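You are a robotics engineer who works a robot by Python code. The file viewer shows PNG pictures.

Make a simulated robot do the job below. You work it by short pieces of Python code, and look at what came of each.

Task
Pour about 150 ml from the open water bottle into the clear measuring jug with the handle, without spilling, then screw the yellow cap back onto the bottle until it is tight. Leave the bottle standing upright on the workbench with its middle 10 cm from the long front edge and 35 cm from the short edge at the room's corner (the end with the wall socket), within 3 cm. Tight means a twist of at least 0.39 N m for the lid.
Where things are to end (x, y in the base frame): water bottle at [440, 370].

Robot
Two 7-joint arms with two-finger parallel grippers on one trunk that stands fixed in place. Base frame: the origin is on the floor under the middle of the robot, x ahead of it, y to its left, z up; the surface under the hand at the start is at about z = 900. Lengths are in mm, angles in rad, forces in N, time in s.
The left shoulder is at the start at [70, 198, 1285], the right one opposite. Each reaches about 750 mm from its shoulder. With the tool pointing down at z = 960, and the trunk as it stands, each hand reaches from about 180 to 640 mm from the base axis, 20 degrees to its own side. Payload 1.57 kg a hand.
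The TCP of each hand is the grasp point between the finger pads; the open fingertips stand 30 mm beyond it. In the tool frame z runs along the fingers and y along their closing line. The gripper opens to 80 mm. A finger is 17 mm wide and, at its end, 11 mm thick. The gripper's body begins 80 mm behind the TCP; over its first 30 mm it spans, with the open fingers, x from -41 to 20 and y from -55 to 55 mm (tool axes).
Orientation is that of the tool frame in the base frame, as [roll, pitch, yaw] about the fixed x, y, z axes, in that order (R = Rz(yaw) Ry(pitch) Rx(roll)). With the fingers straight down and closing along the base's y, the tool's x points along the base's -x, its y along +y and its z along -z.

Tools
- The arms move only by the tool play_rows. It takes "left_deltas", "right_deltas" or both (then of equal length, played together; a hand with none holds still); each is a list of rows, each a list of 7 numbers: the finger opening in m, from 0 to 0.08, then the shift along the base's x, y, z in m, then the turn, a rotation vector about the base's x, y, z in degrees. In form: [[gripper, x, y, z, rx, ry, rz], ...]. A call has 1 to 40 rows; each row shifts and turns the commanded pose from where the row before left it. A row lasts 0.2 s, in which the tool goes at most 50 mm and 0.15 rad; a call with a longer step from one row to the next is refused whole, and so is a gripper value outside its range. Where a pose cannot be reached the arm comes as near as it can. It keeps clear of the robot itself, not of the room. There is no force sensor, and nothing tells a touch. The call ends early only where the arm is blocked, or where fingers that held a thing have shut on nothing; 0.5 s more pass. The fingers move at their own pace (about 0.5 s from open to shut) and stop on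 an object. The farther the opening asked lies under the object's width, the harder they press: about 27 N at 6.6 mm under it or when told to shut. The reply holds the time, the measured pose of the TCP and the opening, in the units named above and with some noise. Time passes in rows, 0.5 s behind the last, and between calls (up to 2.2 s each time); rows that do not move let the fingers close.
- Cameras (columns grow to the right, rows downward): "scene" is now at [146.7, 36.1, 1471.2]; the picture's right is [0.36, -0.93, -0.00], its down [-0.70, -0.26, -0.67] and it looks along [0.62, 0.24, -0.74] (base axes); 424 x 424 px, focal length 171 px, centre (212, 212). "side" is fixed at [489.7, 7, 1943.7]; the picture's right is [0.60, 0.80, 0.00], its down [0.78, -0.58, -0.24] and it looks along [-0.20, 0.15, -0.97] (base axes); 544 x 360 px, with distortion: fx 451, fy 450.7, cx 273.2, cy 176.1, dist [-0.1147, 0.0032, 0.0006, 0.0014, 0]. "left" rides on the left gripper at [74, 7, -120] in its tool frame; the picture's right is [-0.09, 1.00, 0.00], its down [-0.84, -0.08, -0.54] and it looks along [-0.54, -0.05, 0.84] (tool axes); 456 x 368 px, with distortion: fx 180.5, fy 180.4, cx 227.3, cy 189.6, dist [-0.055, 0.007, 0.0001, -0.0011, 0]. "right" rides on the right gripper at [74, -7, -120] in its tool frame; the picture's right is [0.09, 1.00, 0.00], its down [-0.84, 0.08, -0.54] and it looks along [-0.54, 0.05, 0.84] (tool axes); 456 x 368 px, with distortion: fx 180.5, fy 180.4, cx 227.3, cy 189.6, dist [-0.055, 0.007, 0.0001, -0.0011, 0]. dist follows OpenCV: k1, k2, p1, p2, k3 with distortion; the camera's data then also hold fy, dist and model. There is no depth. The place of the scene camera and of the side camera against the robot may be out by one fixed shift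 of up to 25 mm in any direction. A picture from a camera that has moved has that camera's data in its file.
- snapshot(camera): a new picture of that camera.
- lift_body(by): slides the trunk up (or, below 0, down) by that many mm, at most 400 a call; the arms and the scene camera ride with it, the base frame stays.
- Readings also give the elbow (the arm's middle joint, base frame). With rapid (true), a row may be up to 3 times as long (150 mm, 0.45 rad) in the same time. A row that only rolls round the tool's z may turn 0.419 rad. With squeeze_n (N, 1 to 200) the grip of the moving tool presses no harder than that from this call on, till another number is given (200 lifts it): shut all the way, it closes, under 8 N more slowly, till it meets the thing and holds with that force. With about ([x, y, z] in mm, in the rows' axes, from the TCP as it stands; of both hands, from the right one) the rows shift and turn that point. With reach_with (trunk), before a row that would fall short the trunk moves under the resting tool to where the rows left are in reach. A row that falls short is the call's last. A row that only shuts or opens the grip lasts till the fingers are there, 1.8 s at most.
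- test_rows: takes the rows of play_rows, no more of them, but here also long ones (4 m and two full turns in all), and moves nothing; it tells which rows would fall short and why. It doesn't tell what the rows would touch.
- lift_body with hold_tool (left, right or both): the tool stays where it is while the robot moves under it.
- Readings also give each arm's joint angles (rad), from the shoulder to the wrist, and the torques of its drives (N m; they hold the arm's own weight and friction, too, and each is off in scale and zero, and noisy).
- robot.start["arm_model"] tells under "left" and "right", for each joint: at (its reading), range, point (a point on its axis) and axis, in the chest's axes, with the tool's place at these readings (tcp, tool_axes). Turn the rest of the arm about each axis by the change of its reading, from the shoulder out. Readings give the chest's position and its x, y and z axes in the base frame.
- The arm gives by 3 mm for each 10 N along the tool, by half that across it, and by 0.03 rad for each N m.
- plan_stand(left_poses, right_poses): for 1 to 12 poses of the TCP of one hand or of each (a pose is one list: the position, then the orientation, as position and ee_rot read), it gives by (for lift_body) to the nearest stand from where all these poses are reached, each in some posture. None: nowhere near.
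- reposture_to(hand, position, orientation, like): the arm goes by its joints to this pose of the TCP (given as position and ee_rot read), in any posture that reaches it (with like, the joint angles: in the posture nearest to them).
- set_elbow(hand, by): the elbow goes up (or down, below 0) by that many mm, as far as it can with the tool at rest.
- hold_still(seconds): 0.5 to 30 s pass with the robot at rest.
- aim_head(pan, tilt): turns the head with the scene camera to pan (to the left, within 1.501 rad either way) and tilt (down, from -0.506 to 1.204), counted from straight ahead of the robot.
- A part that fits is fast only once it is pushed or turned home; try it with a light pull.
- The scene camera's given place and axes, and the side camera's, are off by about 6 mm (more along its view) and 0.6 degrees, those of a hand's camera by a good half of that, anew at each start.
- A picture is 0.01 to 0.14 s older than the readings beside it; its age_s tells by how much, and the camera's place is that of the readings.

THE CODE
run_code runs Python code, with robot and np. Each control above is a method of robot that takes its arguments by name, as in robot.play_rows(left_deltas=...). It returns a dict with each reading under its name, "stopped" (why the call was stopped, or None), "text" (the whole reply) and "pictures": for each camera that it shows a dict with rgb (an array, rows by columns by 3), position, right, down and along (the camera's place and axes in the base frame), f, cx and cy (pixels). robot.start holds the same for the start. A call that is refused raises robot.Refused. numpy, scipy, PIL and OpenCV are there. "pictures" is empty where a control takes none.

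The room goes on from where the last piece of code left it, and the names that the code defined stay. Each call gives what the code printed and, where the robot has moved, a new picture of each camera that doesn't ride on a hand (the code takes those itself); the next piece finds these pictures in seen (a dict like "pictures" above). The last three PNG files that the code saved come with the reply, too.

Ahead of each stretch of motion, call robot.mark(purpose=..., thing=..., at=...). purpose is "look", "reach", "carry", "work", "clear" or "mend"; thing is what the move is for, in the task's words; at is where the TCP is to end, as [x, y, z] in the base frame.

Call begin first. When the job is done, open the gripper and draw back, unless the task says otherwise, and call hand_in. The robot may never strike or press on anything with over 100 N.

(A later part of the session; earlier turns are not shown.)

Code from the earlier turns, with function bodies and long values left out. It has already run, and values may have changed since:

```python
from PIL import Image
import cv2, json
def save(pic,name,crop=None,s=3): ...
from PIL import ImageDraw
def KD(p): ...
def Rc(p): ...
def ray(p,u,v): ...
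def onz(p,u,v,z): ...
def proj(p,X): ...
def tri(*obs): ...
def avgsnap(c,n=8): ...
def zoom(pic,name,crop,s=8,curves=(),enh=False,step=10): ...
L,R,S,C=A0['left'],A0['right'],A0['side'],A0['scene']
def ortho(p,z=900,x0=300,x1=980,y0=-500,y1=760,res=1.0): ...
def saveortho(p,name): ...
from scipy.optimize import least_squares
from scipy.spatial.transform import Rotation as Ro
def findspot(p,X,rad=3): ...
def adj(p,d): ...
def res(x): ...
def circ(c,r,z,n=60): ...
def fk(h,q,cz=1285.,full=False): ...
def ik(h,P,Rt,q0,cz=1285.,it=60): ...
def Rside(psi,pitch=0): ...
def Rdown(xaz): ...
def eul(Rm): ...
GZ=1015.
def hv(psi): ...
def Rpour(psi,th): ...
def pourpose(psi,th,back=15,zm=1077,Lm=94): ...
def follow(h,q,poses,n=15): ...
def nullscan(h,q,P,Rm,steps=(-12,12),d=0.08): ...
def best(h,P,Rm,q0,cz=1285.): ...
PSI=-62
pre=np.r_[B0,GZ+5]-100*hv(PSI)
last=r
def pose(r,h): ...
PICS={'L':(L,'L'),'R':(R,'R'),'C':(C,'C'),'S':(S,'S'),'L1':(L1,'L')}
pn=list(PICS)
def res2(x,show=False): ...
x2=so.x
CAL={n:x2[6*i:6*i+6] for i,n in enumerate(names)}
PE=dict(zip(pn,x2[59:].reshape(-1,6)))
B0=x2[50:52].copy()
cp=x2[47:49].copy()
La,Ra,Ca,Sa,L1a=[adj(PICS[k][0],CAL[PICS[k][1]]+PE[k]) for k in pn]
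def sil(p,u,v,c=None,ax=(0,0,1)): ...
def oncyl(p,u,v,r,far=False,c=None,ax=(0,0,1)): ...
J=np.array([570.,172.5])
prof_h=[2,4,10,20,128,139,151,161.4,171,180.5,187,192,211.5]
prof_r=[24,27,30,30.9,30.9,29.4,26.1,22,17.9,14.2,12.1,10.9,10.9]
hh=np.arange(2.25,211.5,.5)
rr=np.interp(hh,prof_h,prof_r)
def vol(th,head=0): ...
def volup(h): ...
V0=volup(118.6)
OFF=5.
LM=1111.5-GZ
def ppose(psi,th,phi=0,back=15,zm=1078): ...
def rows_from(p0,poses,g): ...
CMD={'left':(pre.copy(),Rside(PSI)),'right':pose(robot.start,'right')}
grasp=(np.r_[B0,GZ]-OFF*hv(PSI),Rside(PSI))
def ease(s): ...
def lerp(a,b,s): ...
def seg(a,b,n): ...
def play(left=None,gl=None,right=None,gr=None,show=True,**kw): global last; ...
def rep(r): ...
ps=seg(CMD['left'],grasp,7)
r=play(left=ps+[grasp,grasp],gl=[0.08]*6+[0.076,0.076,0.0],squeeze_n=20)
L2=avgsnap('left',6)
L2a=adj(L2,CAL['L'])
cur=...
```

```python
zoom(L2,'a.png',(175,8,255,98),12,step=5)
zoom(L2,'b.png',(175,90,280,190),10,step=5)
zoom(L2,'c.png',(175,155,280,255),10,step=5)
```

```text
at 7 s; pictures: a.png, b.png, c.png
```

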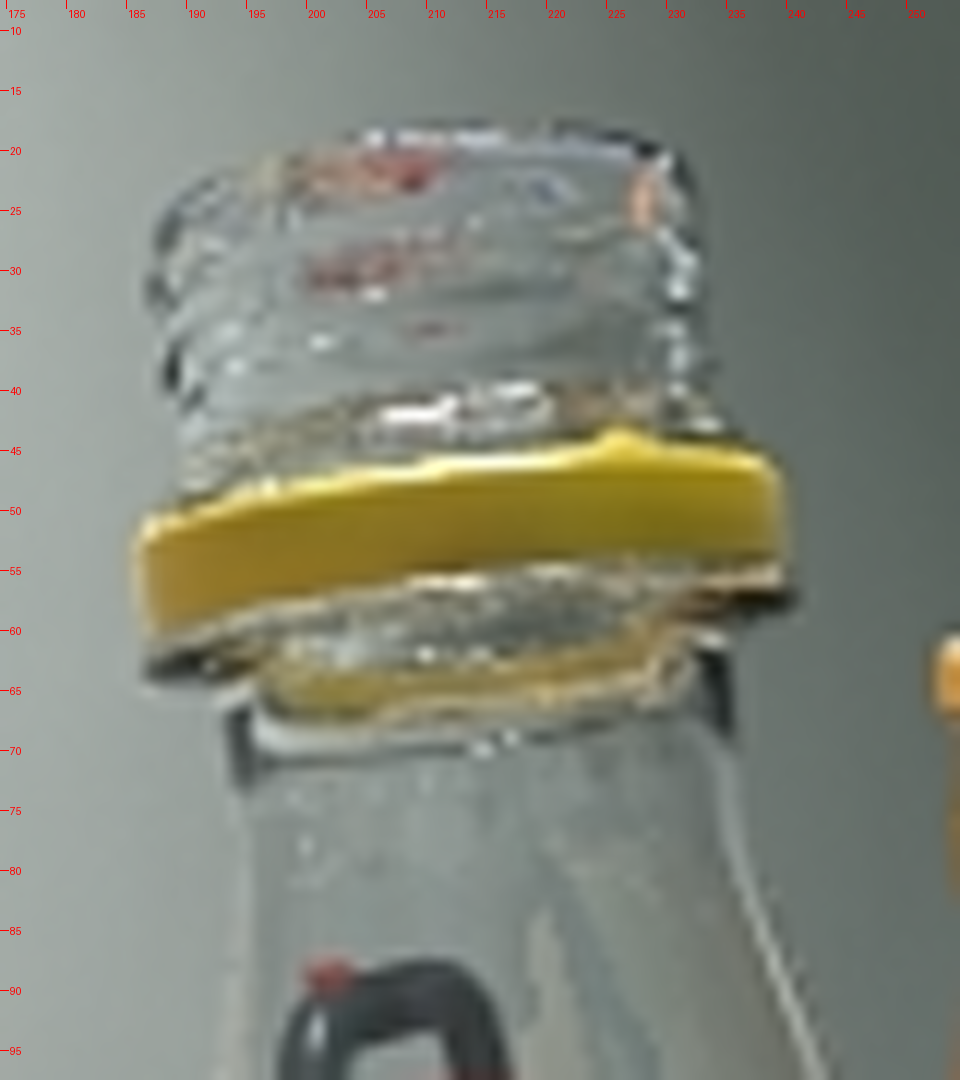

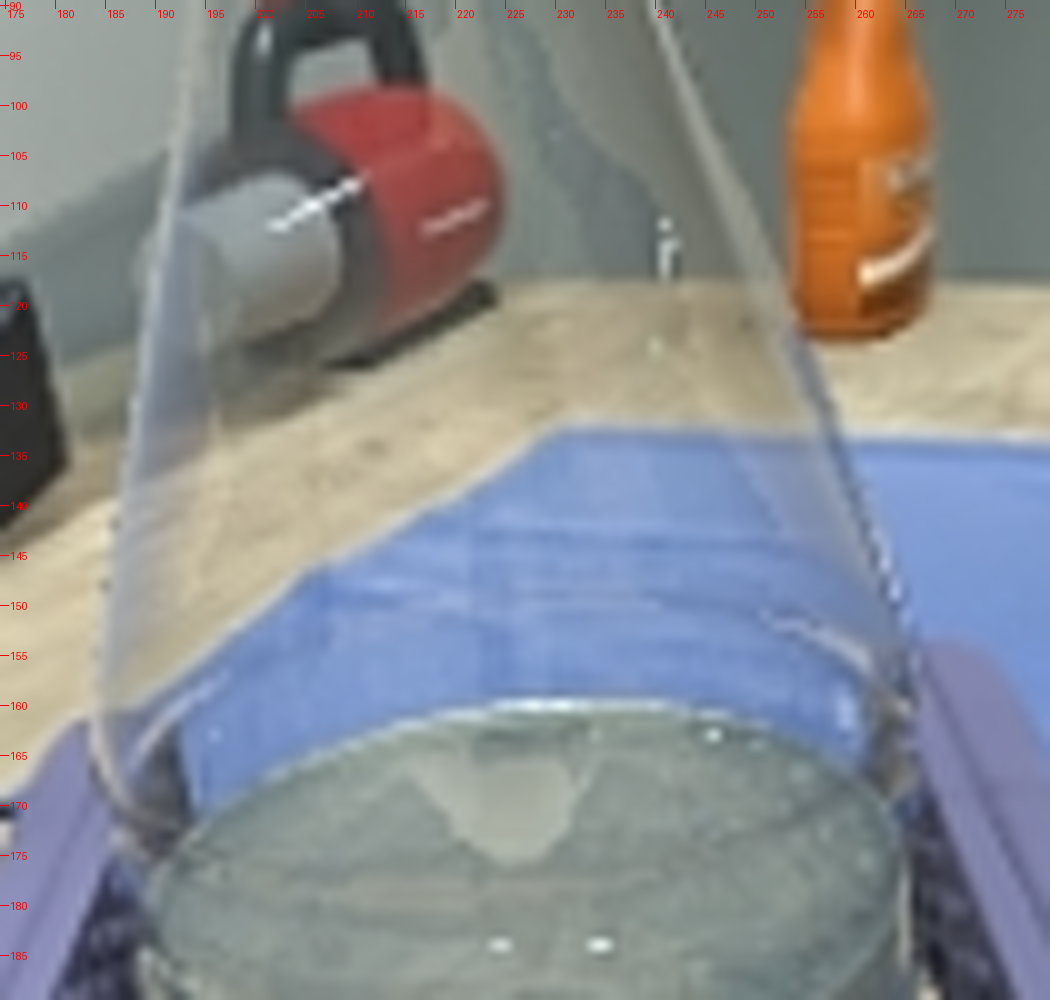

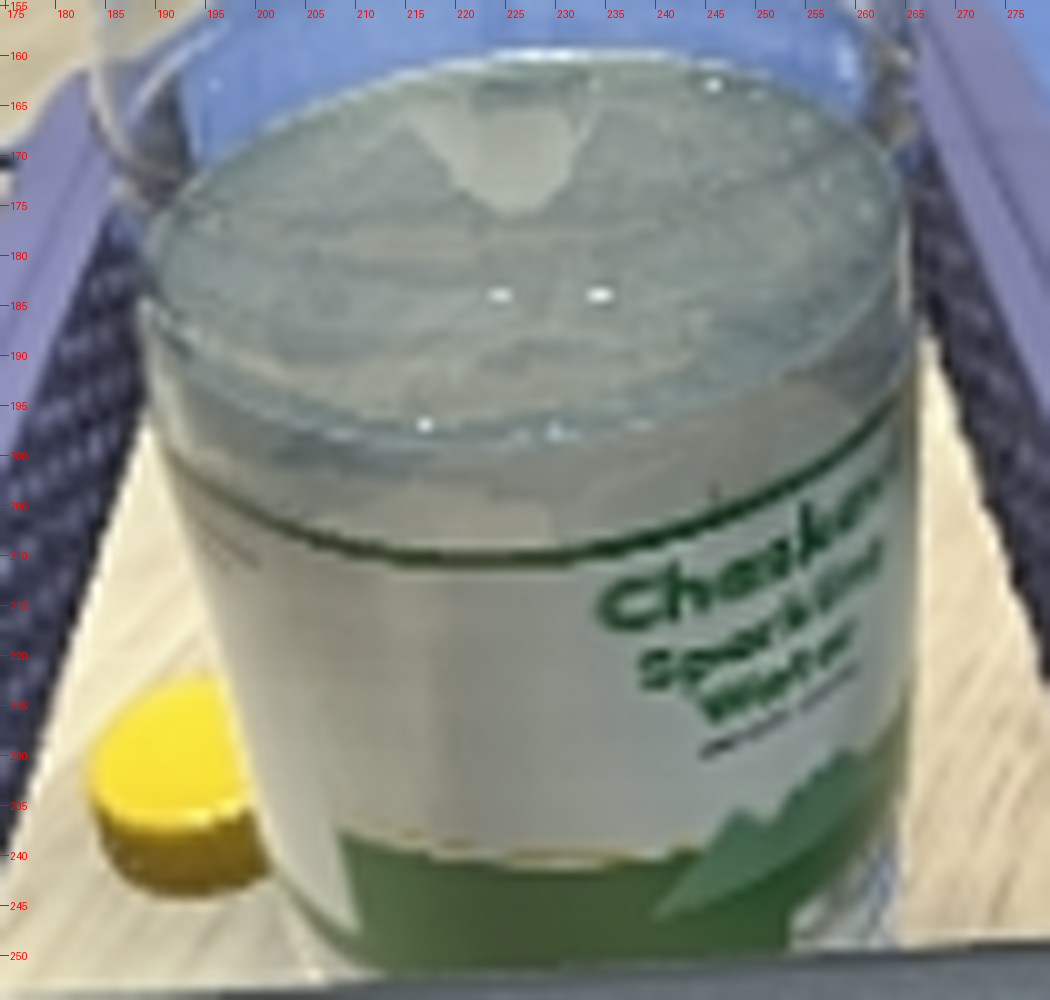

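```python
pairs=[((187.3,27),(232,22.5)),((189.6,45),(232.2,41)),((186,55),(239.8,50)),((193.5,69),(235.3,65)),((193.8,80),(237,78)),((192.5,95),(241.8,92)),((189.6,110),(249.2,108)),((187,130),(257,127)),((184.5,148),(263.7,147)),((183,163),(266.3,160)),((190,200),(266.7,194)),((196.8,222),(265.9,218)),((201.5,240),(265.3,232))]
for a,b in pairs:
    s1,s2=sil(L2a,*a),sil(L2a,*b); print('r %.1f off %.1f h %.1f'%((s2[0]-s1[0])/2,(s2[0]+s1[0])/2,(s1[1]+s2[1])/2))
def fitcirc(p,uvs,c0,r0,z0,free='crz',show=True):
    uvs=np.array(uvs,float)
    def f(x):
        c=x[:2] if 'c' in free else c0; r=x[2] if 'r' in free else r0; z=x[3] if 'z' in free else z0
        q=proj(p,circ(c,r,z,1440)); return np.r_[np.linalg.norm(q[None]-uvs[:,None],axis=2).min(1),1e-4*(x-np.r_[c0,r0,z0])]
    s=least_squares(f,np.r_[c0,r0,z0],diff_step=1e-4); return s.x.round(2),s.fun[:-4].round(1)
wat=[(189.3,180),(195,170.3),(205,164.3),(217,161),(230,159.8),(245,161),(255,164.5),(264.3,175),(258,187.5),(245,195),(230,198.6),(217,199),(203,196),(193,189.5)]
print('water',fitcirc(L2a,wat,B0,30,1018,'rz'),fitcirc(L2a,wat,B0,30,1018.3,'cr'))
lab=[(192,200.5),(199,205),(208,208.8),(222,210.4),(235,209.3),(246,206),(256,201.3),(262,196.3)]
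print('label',fitcirc(L2a,lab,B0,31.5,1010,'rz'))
print('ring bottom',fitcirc(L2a,[(187.5,60.6),(195,58.6),(205,56.5),(215,55),(225,54.3),(238,54.6)],B0,15.2,1095,'z'))
print('top',oncyl(L2a,209,18,11.5))
print('cap',fitcirc(L2a,[(183.3,231),(186,226),(191,223),(196,222),(186,236),(191,237.5),(197,236.7)],cp,15.2,912,'c'))
J=np.array([571.,172.]);
cur=[(circ(J,46,901),'blue'),(circ(J,59.5,1042),'red')]
zoom(La,'a.png',(165,125,255,225),8,cur,enh=True)
zoom(Sa,'b.png',(310,225,400,325),8,cur,enh=True)
zoom(L1a,'c.png',(0,140,120,340),4,cur,enh=True)
```

```text
r 11.9 off 0.2 h 209.8
r 11.8 off -0.2 h 201.8
r 15.1 off 0.3 h 197.3
r 12.2 off 0.2 h 190.4
r 12.9 off 0.0 h 184.2
r 15.2 off 0.1 h 176.4
r 18.9 off 0.5 h 167.6
r 23.3 off 0.8 h 155.8
r 27.6 off 1.0 h 143.3
r 30.2 off 0.2 h 133.6
r 31.5 off -0.1 h 103.2
r 31.0 off 0.3 h 78.5
r 30.9 off 0.3 h 58.4
water (array([ 425.44,  -30.31,   29.92, 1017.99]), array([0.8, 0.7, 1.1, 0.8, 0.4, 0.1, 0.4, 0.8, 0. , 0.8, 0.9, 0.8, 0.1, 1.3])) (array([ 425.09,  -29.87,   29.78, 1018.3 ]), array([0.7, 0.8, 1.1, 0.8, 0.4, 0.1, 0.4, 0.9, 0.1, 0.8, 1. , 0.8, 0.1, 1.2]))
label (array([ 425.44,  -30.31,   31.11, 1008.96]), array([0.3, 0.4, 0.1, 0.1, 0.2, 0.2, 0. , 0. ]))
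ring bottom (array([ 425.44,  -30.31,   15.2 , 1094.72]), array([0.3, 0.3, 0.1, 0.4, 0.2, 0.1]))
top [ 419.27  -20.6  1110.33]
cap (array([497.64, -50.98,  15.2 , 912.  ]), array([0.1, 0. , 0.2, 0.4, 0.1, 0.2, 0.2]))
at 7 s; pictures: a.png, b.png, c.png
```

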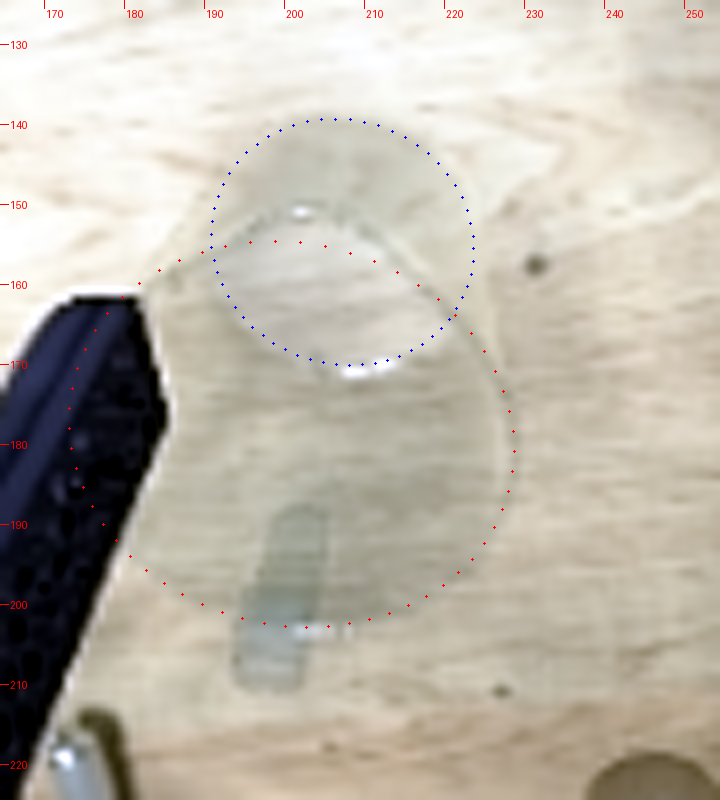

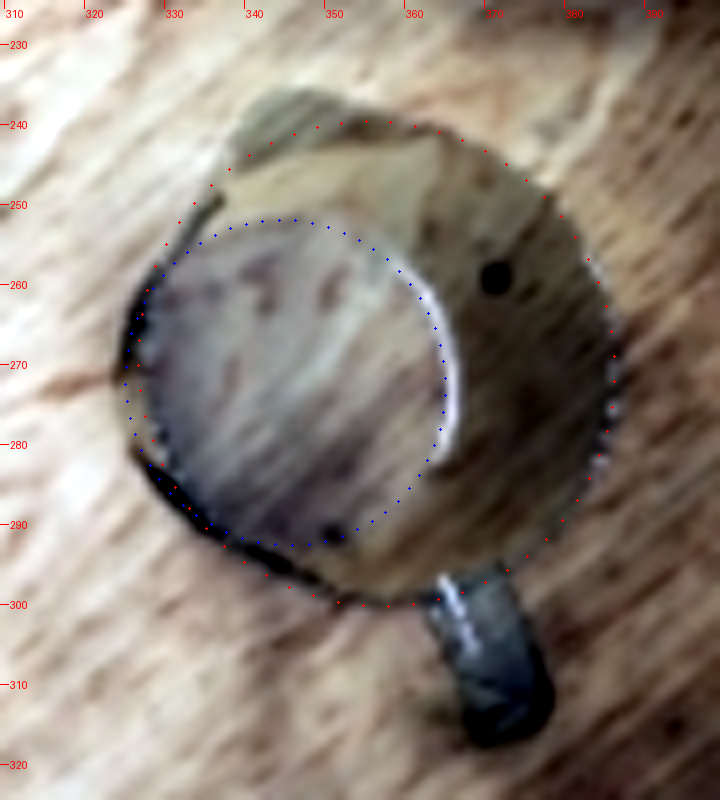

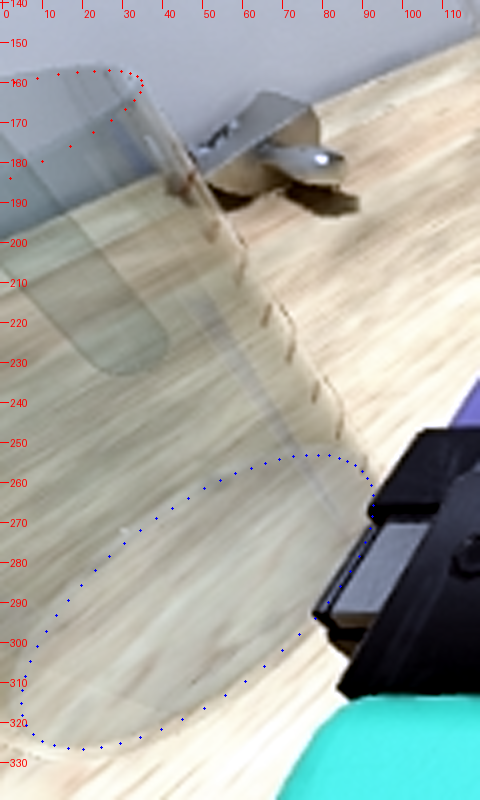

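```python
HB=210.5; RL=10.0
prof_h=[2,4,10,20,128,134,143.3,155.8,167.6,176.4,184.2,190,HB]; prof_r=[24,27,29.6,30.4,30.4,29.7,27.3,22.9,18.4,14.7,12.2,10.3,RL]
hh=np.arange(2.25,HB,.5); rr=np.interp(hh,prof_h,prof_r)
def vol(th,head=0):
    t=np.radians(th); lvl=HB*np.cos(t)-RL*np.sin(t)+head
    d=np.clip((lvl-hh*np.cos(t))/np.sin(t)/rr,-1,1)
    return (rr**2*(np.arccos(-d)+d*np.sqrt(1-d*d))).sum()*.5/1000
V0=volup(118.2); print(V0,[(th,round(vol(th))) for th in range(76,90)])
LM=95.; PP=-55; PH=-8
ang=np.linspace(0,2*np.pi,24,endpoint=False)
botp=np.array([[h-HB+LM,(np.interp(h,prof_h,prof_r)+1+(4 if 192<h<200 else 0))*np.cos(a),OFF+(np.interp(h,prof_h,prof_r)+1)*np.sin(a)] for h in np.arange(0,211,5) for a in ang])
def box(x,y,z,n=6): return np.array([[a,b,c] for a in np.linspace(*x,n) for b in np.linspace(*y,n) for c in np.linspace(*z,n)])
parts={'bottle':botp,'fing':np.r_[box((-9,9),(30,50),(-80,30)),box((-9,9),(-50,-30),(-80,30))],'body':box((-41,22),(-60,60),(-140,-80)),'cam':box((30,100),(-25,35),(-160,-105))}
def jugd(X):
    r=np.linalg.norm(X[:,:2]-J,axis=1); az=np.degrees(np.arctan2(X[:,1]-J[1],X[:,0]-J[0]))%360
    R_=np.interp(X[:,2],[900,1043],[47,60])+9*np.exp(-((az-164)/18)**2)
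    return np.hypot(np.maximum(r-R_,0),np.maximum(X[:,2]-1043,0)).min()
def clear(ps):
    for P,Rm in ps:
        print(P.round(),'tilt %.0f'%np.degrees(np.arccos(Rm[2,0])),{k:round(jugd(v@Rm.T+P)) for k,v in parts.items()},'low',round((botp@Rm.T+P)[:,2].min()),'cap',round(np.linalg.norm(botp@Rm.T+P-np.r_[cp,906],axis=1).min()-15))
P70=ppose(PP,72,PH,back=15,zm=1090)
N=22; path=[]
for k in range(1,N+1):
    s=k/N; P=lerp(grasp,P70,ease((s-.1)/.9))[0]; P[2]=GZ+(P70[0][2]-GZ)*ease(s/.5)
    path.append((P,lerp(grasp,P70,ease((s-.1)/.9))[1]))
clear(path)
def zmf(th): return np.interp(th,[72,80,88],[1090,1084,1079])
clear([ppose(PP,th,PH,zm=zmf(th)) for th in (76,80,84,88,90)])
print(robot.test_rows(left_deltas=rows_from(CMD['left'],path+[ppose(PP,th,PH,zm=zmf(th)) for th in (76,80,84,88,92)],0.0))['text'])
```

```text
331.99978814594306 [(76, 393), (77, 383), (78, 370), (79, 355), (80, 338), (81, 320), (82, 300), (83, 279), (84, 258), (85, 236), (86, 214), (87, 192), (88, 171), (89, 149)]
[ 423.  -26. 1016.] tilt 0 {'bottle': 159, 'fing': 117, 'body': 104, 'cam': 139} low 901 cap 31
[ 423.  -26. 1019.] tilt 0 {'bottle': 159, 'fing': 117, 'body': 104, 'cam': 139} low 903 cap 31
[ 423.  -25. 1023.] tilt 0 {'bottle': 158, 'fing': 116, 'body': 103, 'cam': 138} low 908 cap 32
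[ 424.  -23. 1029.] tilt 2 {'bottle': 154, 'fing': 113, 'body': 100, 'cam': 136} low 912 cap 35
[ 426.  -18. 1034.] tilt 4 {'bottle': 149, 'fing': 108, 'body': 96, 'cam': 131} low 918 cap 39
[ 429.  -12. 1041.] tilt 7 {'bottle': 143, 'fing': 102, 'body': 91, 'cam': 126} low 923 cap 44
[ 432.   -5. 1046.] tilt 11 {'bottle': 135, 'fing': 96, 'body': 84, 'cam': 119} low 928 cap 50
[ 435.    3. 1052.] tilt 15 {'bottle': 126, 'fing': 89, 'body': 76, 'cam': 112} low 934 cap 57
[ 439.   13. 1056.] tilt 20 {'bottle': 116, 'fing': 81, 'body': 68, 'cam': 104} low 939 cap 64
[ 443.   23. 1059.] tilt 25 {'bottle': 105, 'fing': 74, 'body': 60, 'cam': 95} low 944 cap 71
[ 448.   33. 1060.] tilt 30 {'bottle': 94, 'fing': 67, 'body': 53, 'cam': 85} low 948 cap 77
[ 452.   44. 1060.] tilt 35 {'bottle': 81, 'fing': 61, 'body': 47, 'cam': 74} low 952 cap 84
[ 457.   55. 1060.] tilt 41 {'bottle': 69, 'fing': 55, 'body': 43, 'cam': 63} low 957 cap 91
[ 461.   65. 1060.] tilt 46 {'bottle': 57, 'fing': 49, 'body': 39, 'cam': 54} low 963 cap 99
[ 465.   75. 1060.] tilt 51 {'bottle': 45, 'fing': 44, 'body': 36, 'cam': 46} low 969 cap 107
[ 469.   85. 1060.] tilt 56 {'bottle': 35, 'fing': 39, 'body': 34, 'cam': 43} low 976 cap 114
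[ 473.   93. 1060.] tilt 61 {'bottle': 26, 'fing': 35, 'body': 32, 'cam': 42} low 982 cap 122
[ 476.  101. 1060.] tilt 64 {'bottle': 19, 'fing': 31, 'body': 32, 'cam': 42} low 987 cap 128
[ 478.  107. 1060.] tilt 68 {'bottle': 13, 'fing': 28, 'body': 32, 'cam': 44} low 992 cap 134
[ 480.  112. 1060.] tilt 70 {'bottle': 9, 'fing': 26, 'body': 32, 'cam': 45} low 996 cap 138
[ 482.  115. 1060.] tilt 71 {'bottle': 7, 'fing': 25, 'body': 33, 'cam': 46} low 998 cap 141
[ 482.  116. 1060.] tilt 72 {'bottle': 6, 'fing': 24, 'body': 33, 'cam': 46} low 999 cap 142
[ 481.  115. 1063.] tilt 76 {'bottle': 8, 'fing': 29, 'body': 37, 'cam': 46} low 1009 cap 149
[ 479.  114. 1067.] tilt 80 {'bottle': 10, 'fing': 34, 'body': 42, 'cam': 45} low 1019 cap 157
[ 479.  113. 1071.] tilt 84 {'bottle': 12, 'fing': 38, 'body': 46, 'cam': 46} low 1030 cap 164
[ 478.  113. 1075.] tilt 88 {'bottle': 13, 'fing': 40, 'body': 51, 'cam': 46} low 1041 cap 172
[ 478.  113. 1078.] tilt 90 {'bottle': 15, 'fing': 41, 'body': 52, 'cam': 46} low 1048 cap 177
every row is in reach
at 7 s; pictures: scene, side
```

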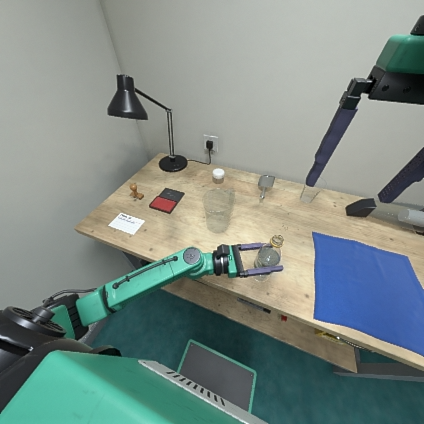

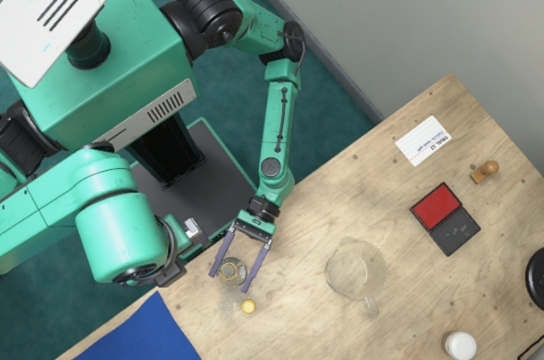

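```python
def zmf(th): return np.interp(th,[72,80,88],[1102,1091,1083])
P70=ppose(PP,72,PH,back=15,zm=1102)
N=22; path=[]
for k in range(1,N+1):
    s=k/N; P=lerp(grasp,P70,ease((s-.1)/.9))[0]; P[2]=GZ+(P70[0][2]-GZ)*ease(s/.5)
    path.append((P,lerp(grasp,P70,ease((s-.1)/.9))[1]))
robot.mark(purpose='carry',thing='water bottle',at=[float(v) for v in P70[0]])
r=play(left=path,gl=0.0); r3=r
L3=avgsnap('left',6); L3a=adj(L3,CAL['L'])
Pm,Rm=pose(r,'left')
cur=[(circ(J,59.5,1042,120),'red')]
zoom(L3a,'a.png',(0,0,456,368),2.4,cur,step=50)
zoom(L3,'b.png',(130,0,320,260),4.5)
R3=avgsnap('right',4); zoom(R3,'c.png',(220,90,370,220),7)
```

```text
t 11.7
left [ 482.   114.9 1071.4] dP [-0.04 -0.85 -0.58] dR [ 0.03  0.31 -0.1 ] w 61.9 
   q [-0.002, 0.864, -0.236, 1.852, 2.608, -0.649, 2.667] tau [7.97, 5.02, 5.49, 5.29, 1.35, -0.17, 0.2]
right [ 384.6  -66.9 1341.7] dP [ 0.3 -0.4 -1.6] dR [-0.11 -0.    0.  ] w 80.0 
   q [2.239, 0.531, -1.407, 1.691, 2.25, -1.95, 1.346] tau [8.63, 0.25, 6.4, -2.19, -0.7, -0.03, -0.08]
at 12 s; pictures: scene, side, a.png, b.png, c.png
```

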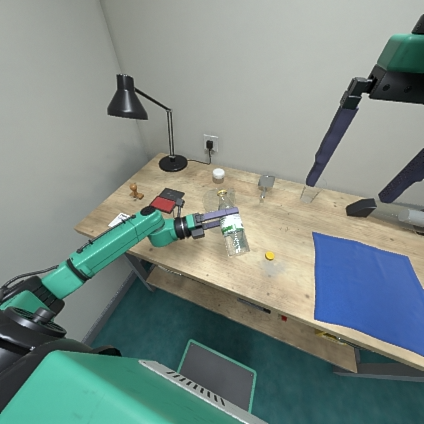

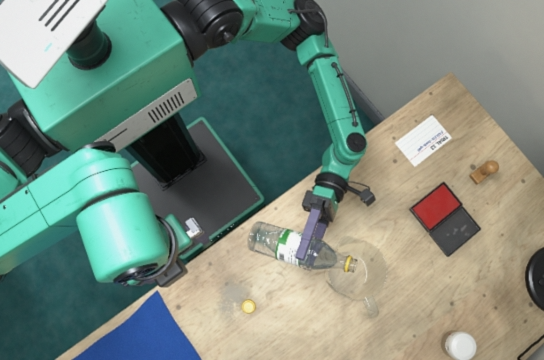

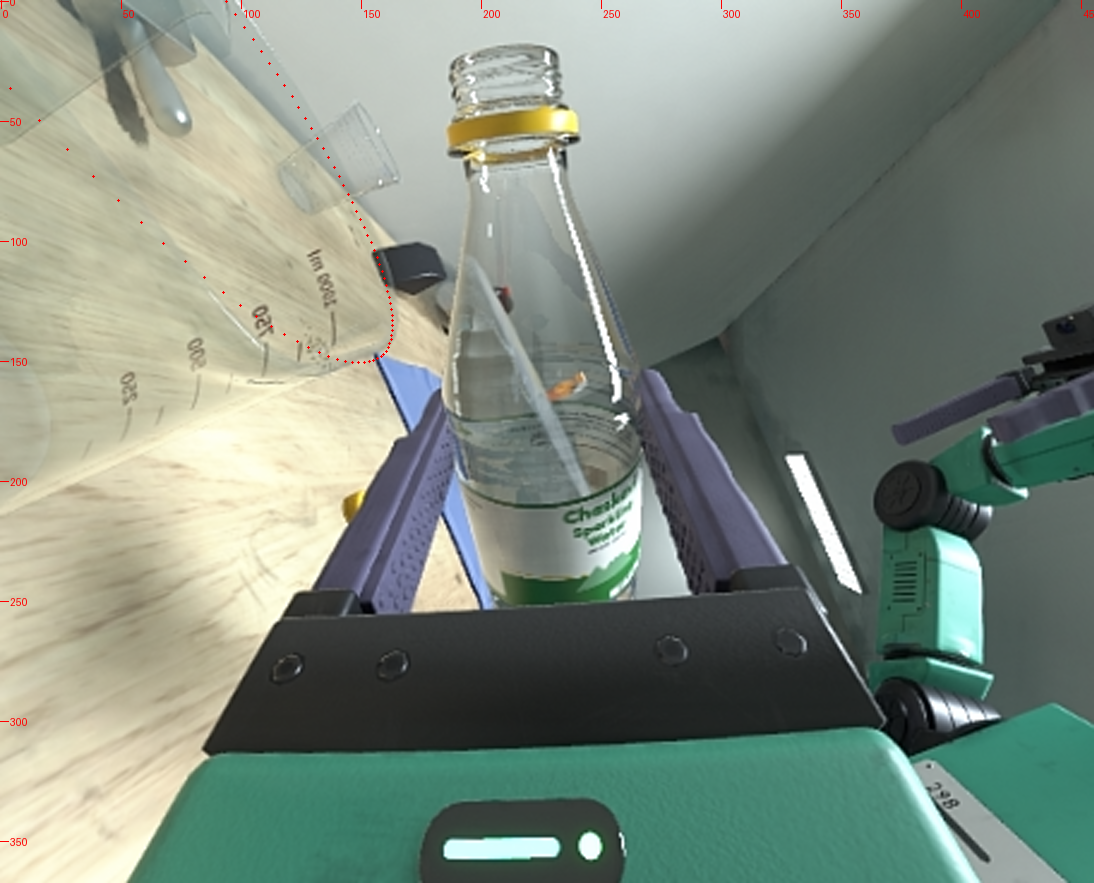

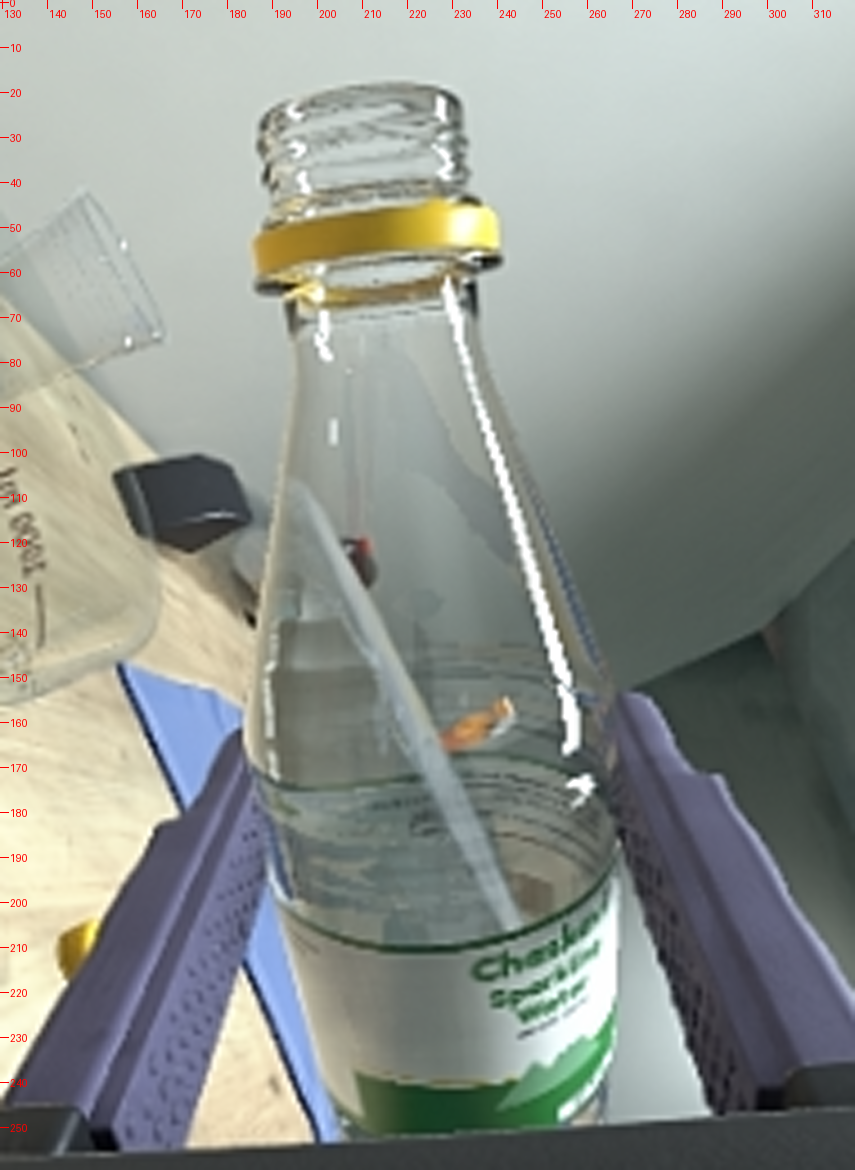

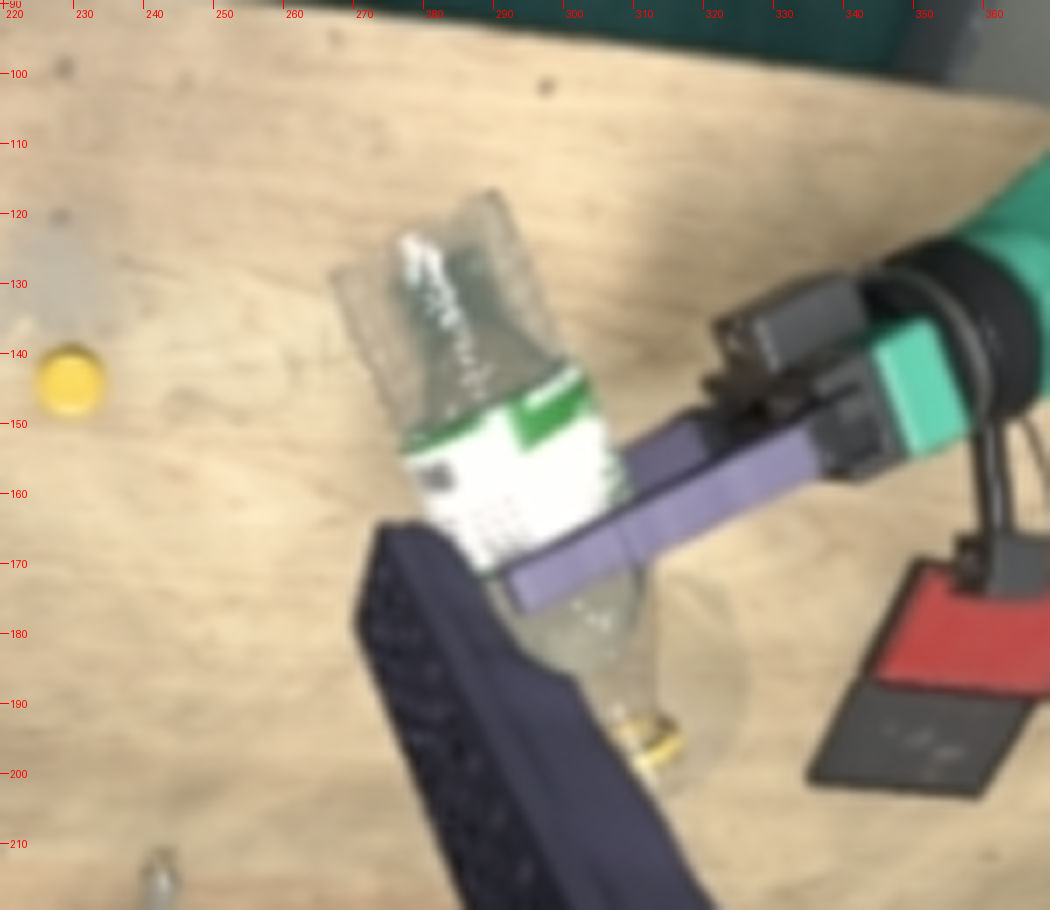

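```python
def toolpose(p):
    # tool pose from the (unadjusted) camera pose of a left picture
    Rm=Rc(p).T@RCT['left']; return np.array(p['position'])-Rm@PCT['left'],Rm
RCT={};PCT={}
for h,pp in (('left',L),('right',R)):
    P_,R_=pose(robot.start,h); RCT[h]=Rc(pp)@R_; PCT[h]=R_.T@(np.array(pp['position'])-P_); print(h,RCT[h].round(4).tolist(),PCT[h])
def waterline(P,Rm,head):
    th=np.arccos(Rm[2,0]); lip=(P+Rm@[LM,0,OFF])[2]-RL*np.sin(th); z=lip+head; out=[]
    a=np.linspace(0,2*np.pi,721)
    for h,r_ in zip(hh[::6],rr[::6]):
        X=np.c_[np.full(721,h-HB+LM),r_*np.cos(a),OFF+r_*np.sin(a)]@Rm.T+P; s=np.sign(X[:,2]-z)
        out+=list(X[np.where(s[1:]!=s[:-1])[0]])
    return np.array(out)
from scipy.optimize import brentq
Pm,Rm=toolpose(L3); th=np.degrees(np.arccos(Rm[2,0])); hd=brentq(lambda d:vol(th,d)-V0,-50,20); print(Pm,th,hd)
zoom(L3a,'a.png',(170,90,280,220),8,[(waterline(Pm,Rm,hd),'red')])
zoom(L3,'b.png',(0,95,170,225),7,enh=True)
```

```text
left [[-0.0914, 0.9959, 0.0007], [-0.8363, -0.0764, -0.5429], [-0.5405, -0.0501, 0.8398]] [  75.2     6.68 -120.6 ]
right [[0.0904, 0.9959, -0.0001], [-0.8369, 0.0758, -0.542], [-0.5397, 0.049, 0.8404]] [  73.55   -5.95 -119.65]
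[ 481.67  114.63 1071.1 ] 72.16902305904031 -15.81000456974559
at 12 s; pictures: a.png, b.png
```

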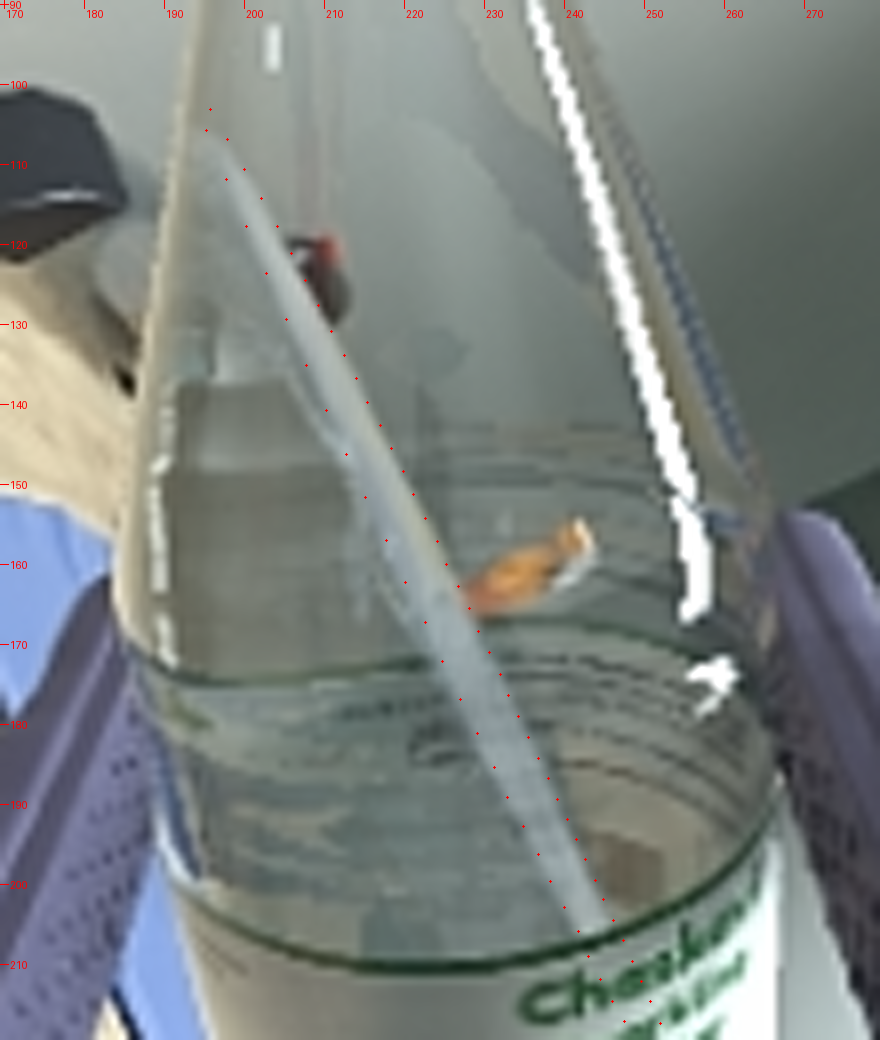

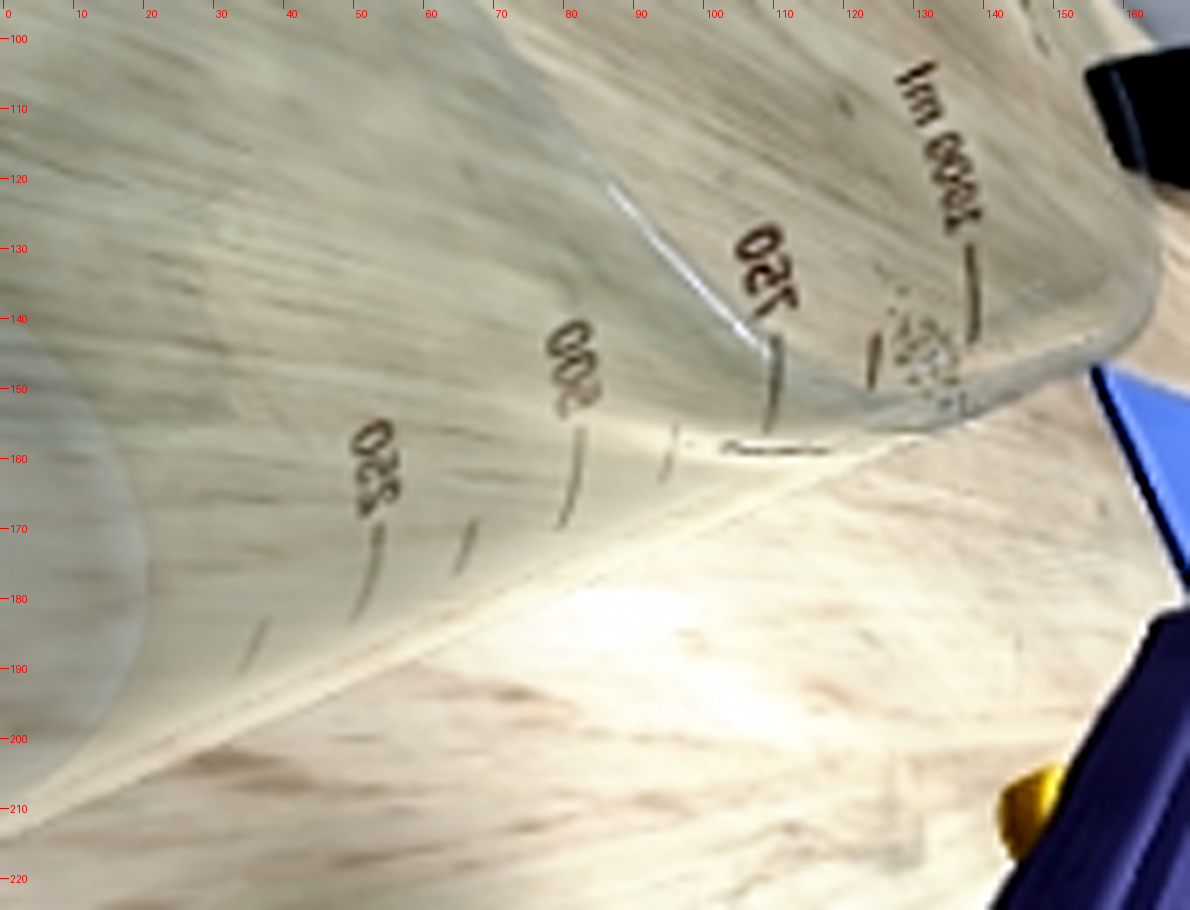

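```python
PCT['left']=np.array([74,7,-120.]);PCT['right']=np.array([74,-7,-120.])
def onjug(p,u,v,dr=0,far=True):
    z=950
    for k in range(20):
        X=oncyl(p,u,v,np.interp(z,[900,1042],[46.3,59.5])+dr,far,np.r_[J,900]); z=X[2]
    return X
MK={125:(36.2,186.7),250:(52.7,176),375:(66.2,173),500:(81.9,162.5),625:(95.4,159.5),750:(110.3,149),875:(124.4,146),1000:(138.9,137)}
MK3={k:onjug(L3a,*v) for k,v in MK.items()}; print(MK3, onjug(L3a,20.3,183,-2))
ths=[73,75,77,78.3,79.2,79.8]+list(np.linspace(80.3,85.5,14))
robot.mark(purpose='work',thing='pour water from the bottle into the measuring jug',at=[float(v) for v in ppose(PP,87.5,PH,zm=zmf(87.5))[0]])
r=play(left=[ppose(PP,t,PH,zm=zmf(t)) for t in ths],gl=0.0)
L4=avgsnap('left',3); L4a=adj(L4,CAL['L'])
Pm,Rm=toolpose(L4); th=np.degrees(np.arccos(Rm[2,0])); print(th,V0-vol(th))
zoom(L4a,'a.png',(0,0,456,368),2.4,step=50)
zoom(L4a,'b.png',(150,0,280,220),5,[(waterline(Pm,Rm,0),'red')])
zoom(L4,'c.png',(0,70,130,200),8,enh=True)
```

```text
{125: array([541.79, 132.94, 926.62]), 250: array([545.14, 129.06, 941.21]), 375: array([541.13, 130.07, 955.71]), 500: array([544.67, 126.29, 969.42]), 625: array([540.91, 127.17, 982.73]), 750: array([544.86, 123.38, 995.73]), 875: array([ 541.05,  124.21, 1008.66]), 1000: array([ 543.63,  121.33, 1021.45])} [553.18 130.55 908.81]
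t 17.1
left [ 478.4  113.3 1078.3] dP [0.06 0.14 0.95] dR [0.02 0.05 0.01] w 61.9 
   q [-0.019, 0.906, -0.25, 1.892, 2.697, -0.585, 2.833] tau [6.87, 5.18, 6.08, 5.08, 1.22, -0.24, 0.15]
right [ 384.7  -66.9 1341.7] dP [ 0.4 -0.4 -1.6] dR [-0.11 -0.    0.  ] w 80.0 
   q [2.239, 0.529, -1.407, 1.691, 2.25, -1.95, 1.346] tau [8.57, 0.15, 6.53, -2.15, -0.69, -0.04, -0.07]
85.44849538665699 105.83884393169186
at 18 s; pictures: scene, side, a.png, b.png, c.png
```

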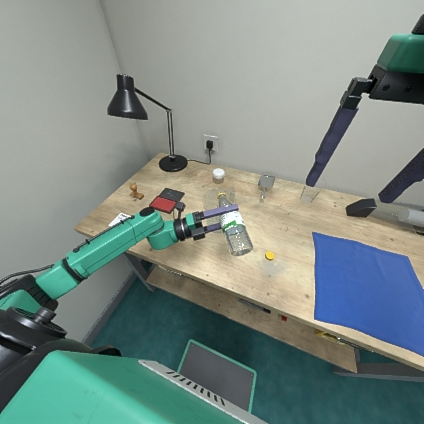

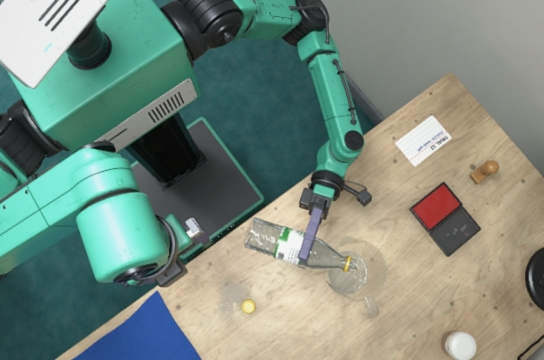

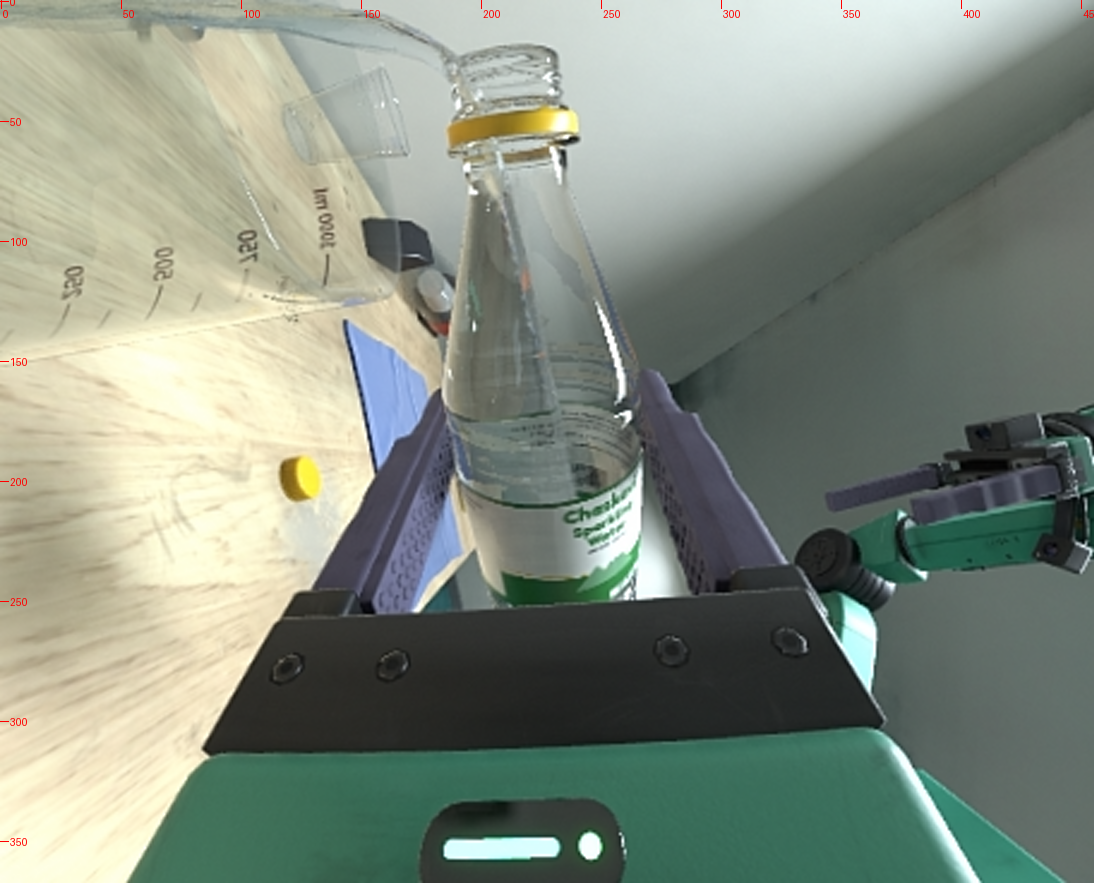

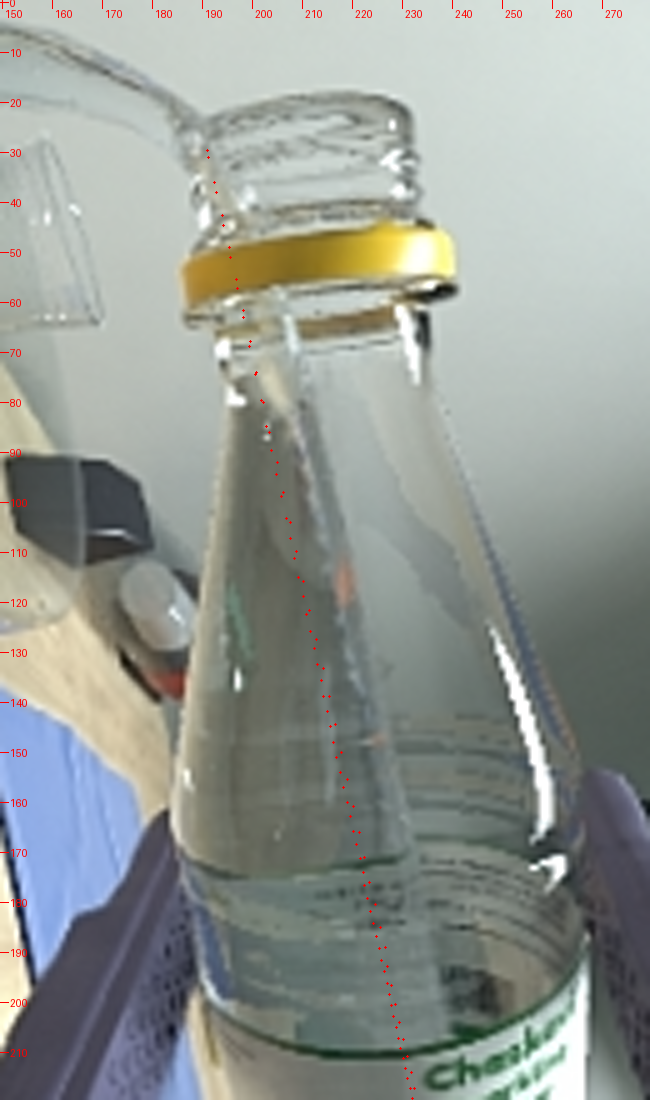

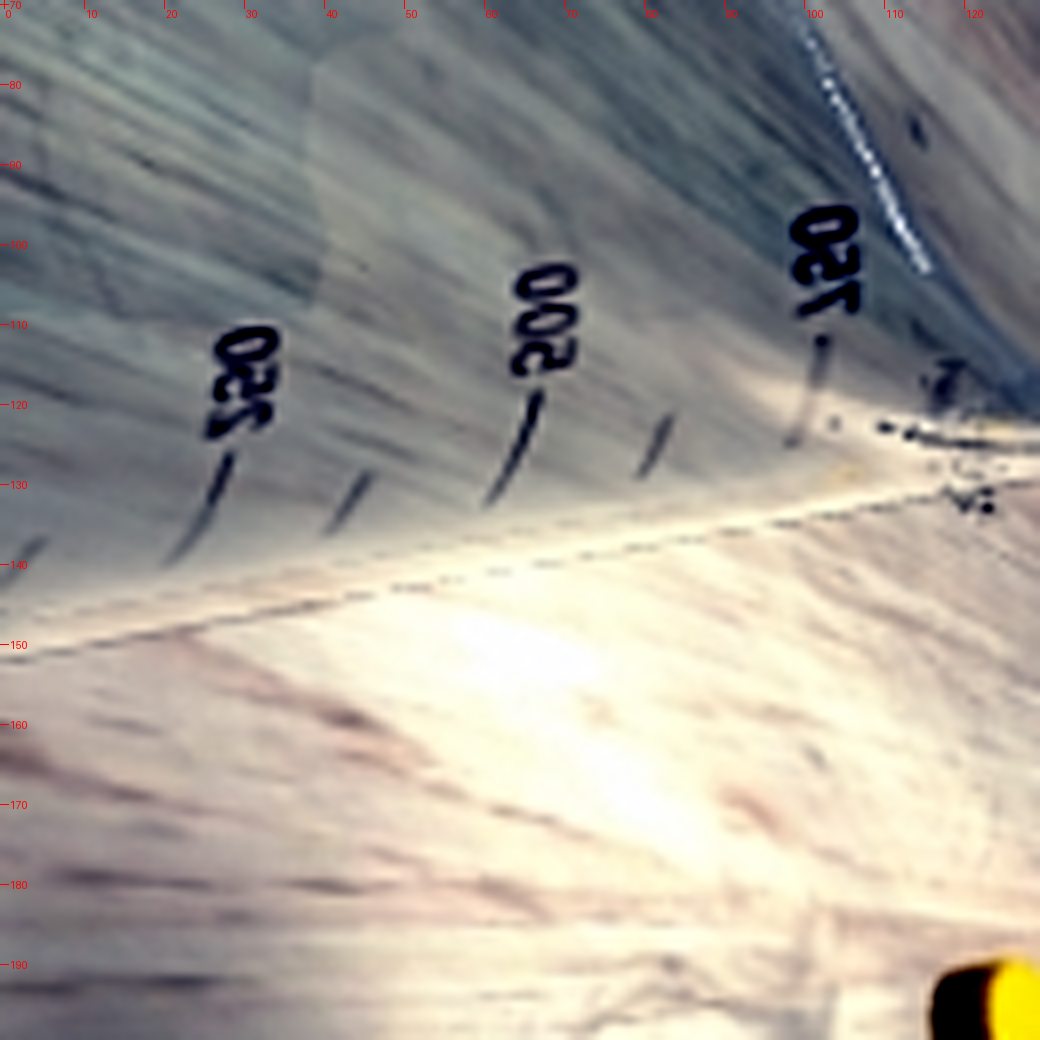

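```python
s5=robot.snapshot(camera='left'); L5=s5['pictures']['left']; L5a=adj(L5,CAL['L']); print(s5['text'][:300])
def headmap(p,name=None,h0=105,h1=215):
    # resample the picture on the vertical plane through the bottle's axis: columns along the bottle, rows = height above lip
    pa=adj(p,CAL['L']); P,Rm=toolpose(p); th=np.arccos(Rm[2,0]); m=P+Rm@[LM,0,OFF]; lip=m[2]-RL*np.sin(th)
    d=Rm[:,0].copy(); d[2]=0; d/=np.linalg.norm(d)
    hs=np.arange(20,-12,-.125); ss=np.arange(h0-HB,h1-HB,.125); H,S_=np.meshgrid(hs,ss,indexing='ij')
    X=np.c_[m[0]+S_.ravel()*d[0],m[1]+S_.ravel()*d[1],lip+H.ravel()]
    uv=proj(pa,X).astype(np.float32); im=cv2.remap(np.asarray(p['rgb'],np.float32),uv[:,0].reshape(H.shape),uv[:,1].reshape(H.shape),cv2.INTER_CUBIC)
    I=Image.fromarray(np.clip((im-60)*2,0,255).astype(np.uint8)); dr=ImageDraw.Draw(I)
    for h in range(-10,20,2):
        y=(20-h)*8
        for x in range(0,I.width,110): dr.line([(x,y),(x+(10 if h==0 else 4),y)],fill='red')
        dr.text((12,y-5),str(h),fill='red'); dr.text((448,y-5),str(h),fill='red')
    print('tilt %.2f camera above lip %.1f'%(np.degrees(th),pa['position'][2]-lip))
    return I,im,hs,ss,np.degrees(th)
def stack(ims,name):
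    W=max(i.width for i in ims); o=Image.new('RGB',(W,sum(i.height for i in ims))); y=0
    for i in ims: o.paste(i,(0,y)); y+=i.height
    o.save(name)
stack([headmap(p)[0] for p in (L4,L5)],'a.png')
zoom(L5a,'b.png',(0,0,300,260),3.5,step=50)
zoom(seen['side'],'c.png',(300,215,410,325),8)
print([(d,round(V0-vol(85.45,d))) for d in range(0,9)])
```

```text
taken
tilt 85.45 camera above lip -2.2
tilt 85.46 camera above lip -2.2
[(0, 106), (1, 96), (2, 85), (3, 75), (4, 64), (5, 54), (6, 43), (7, 33), (8, 23)]
at 20 s; pictures: a.png, b.png, c.png
```

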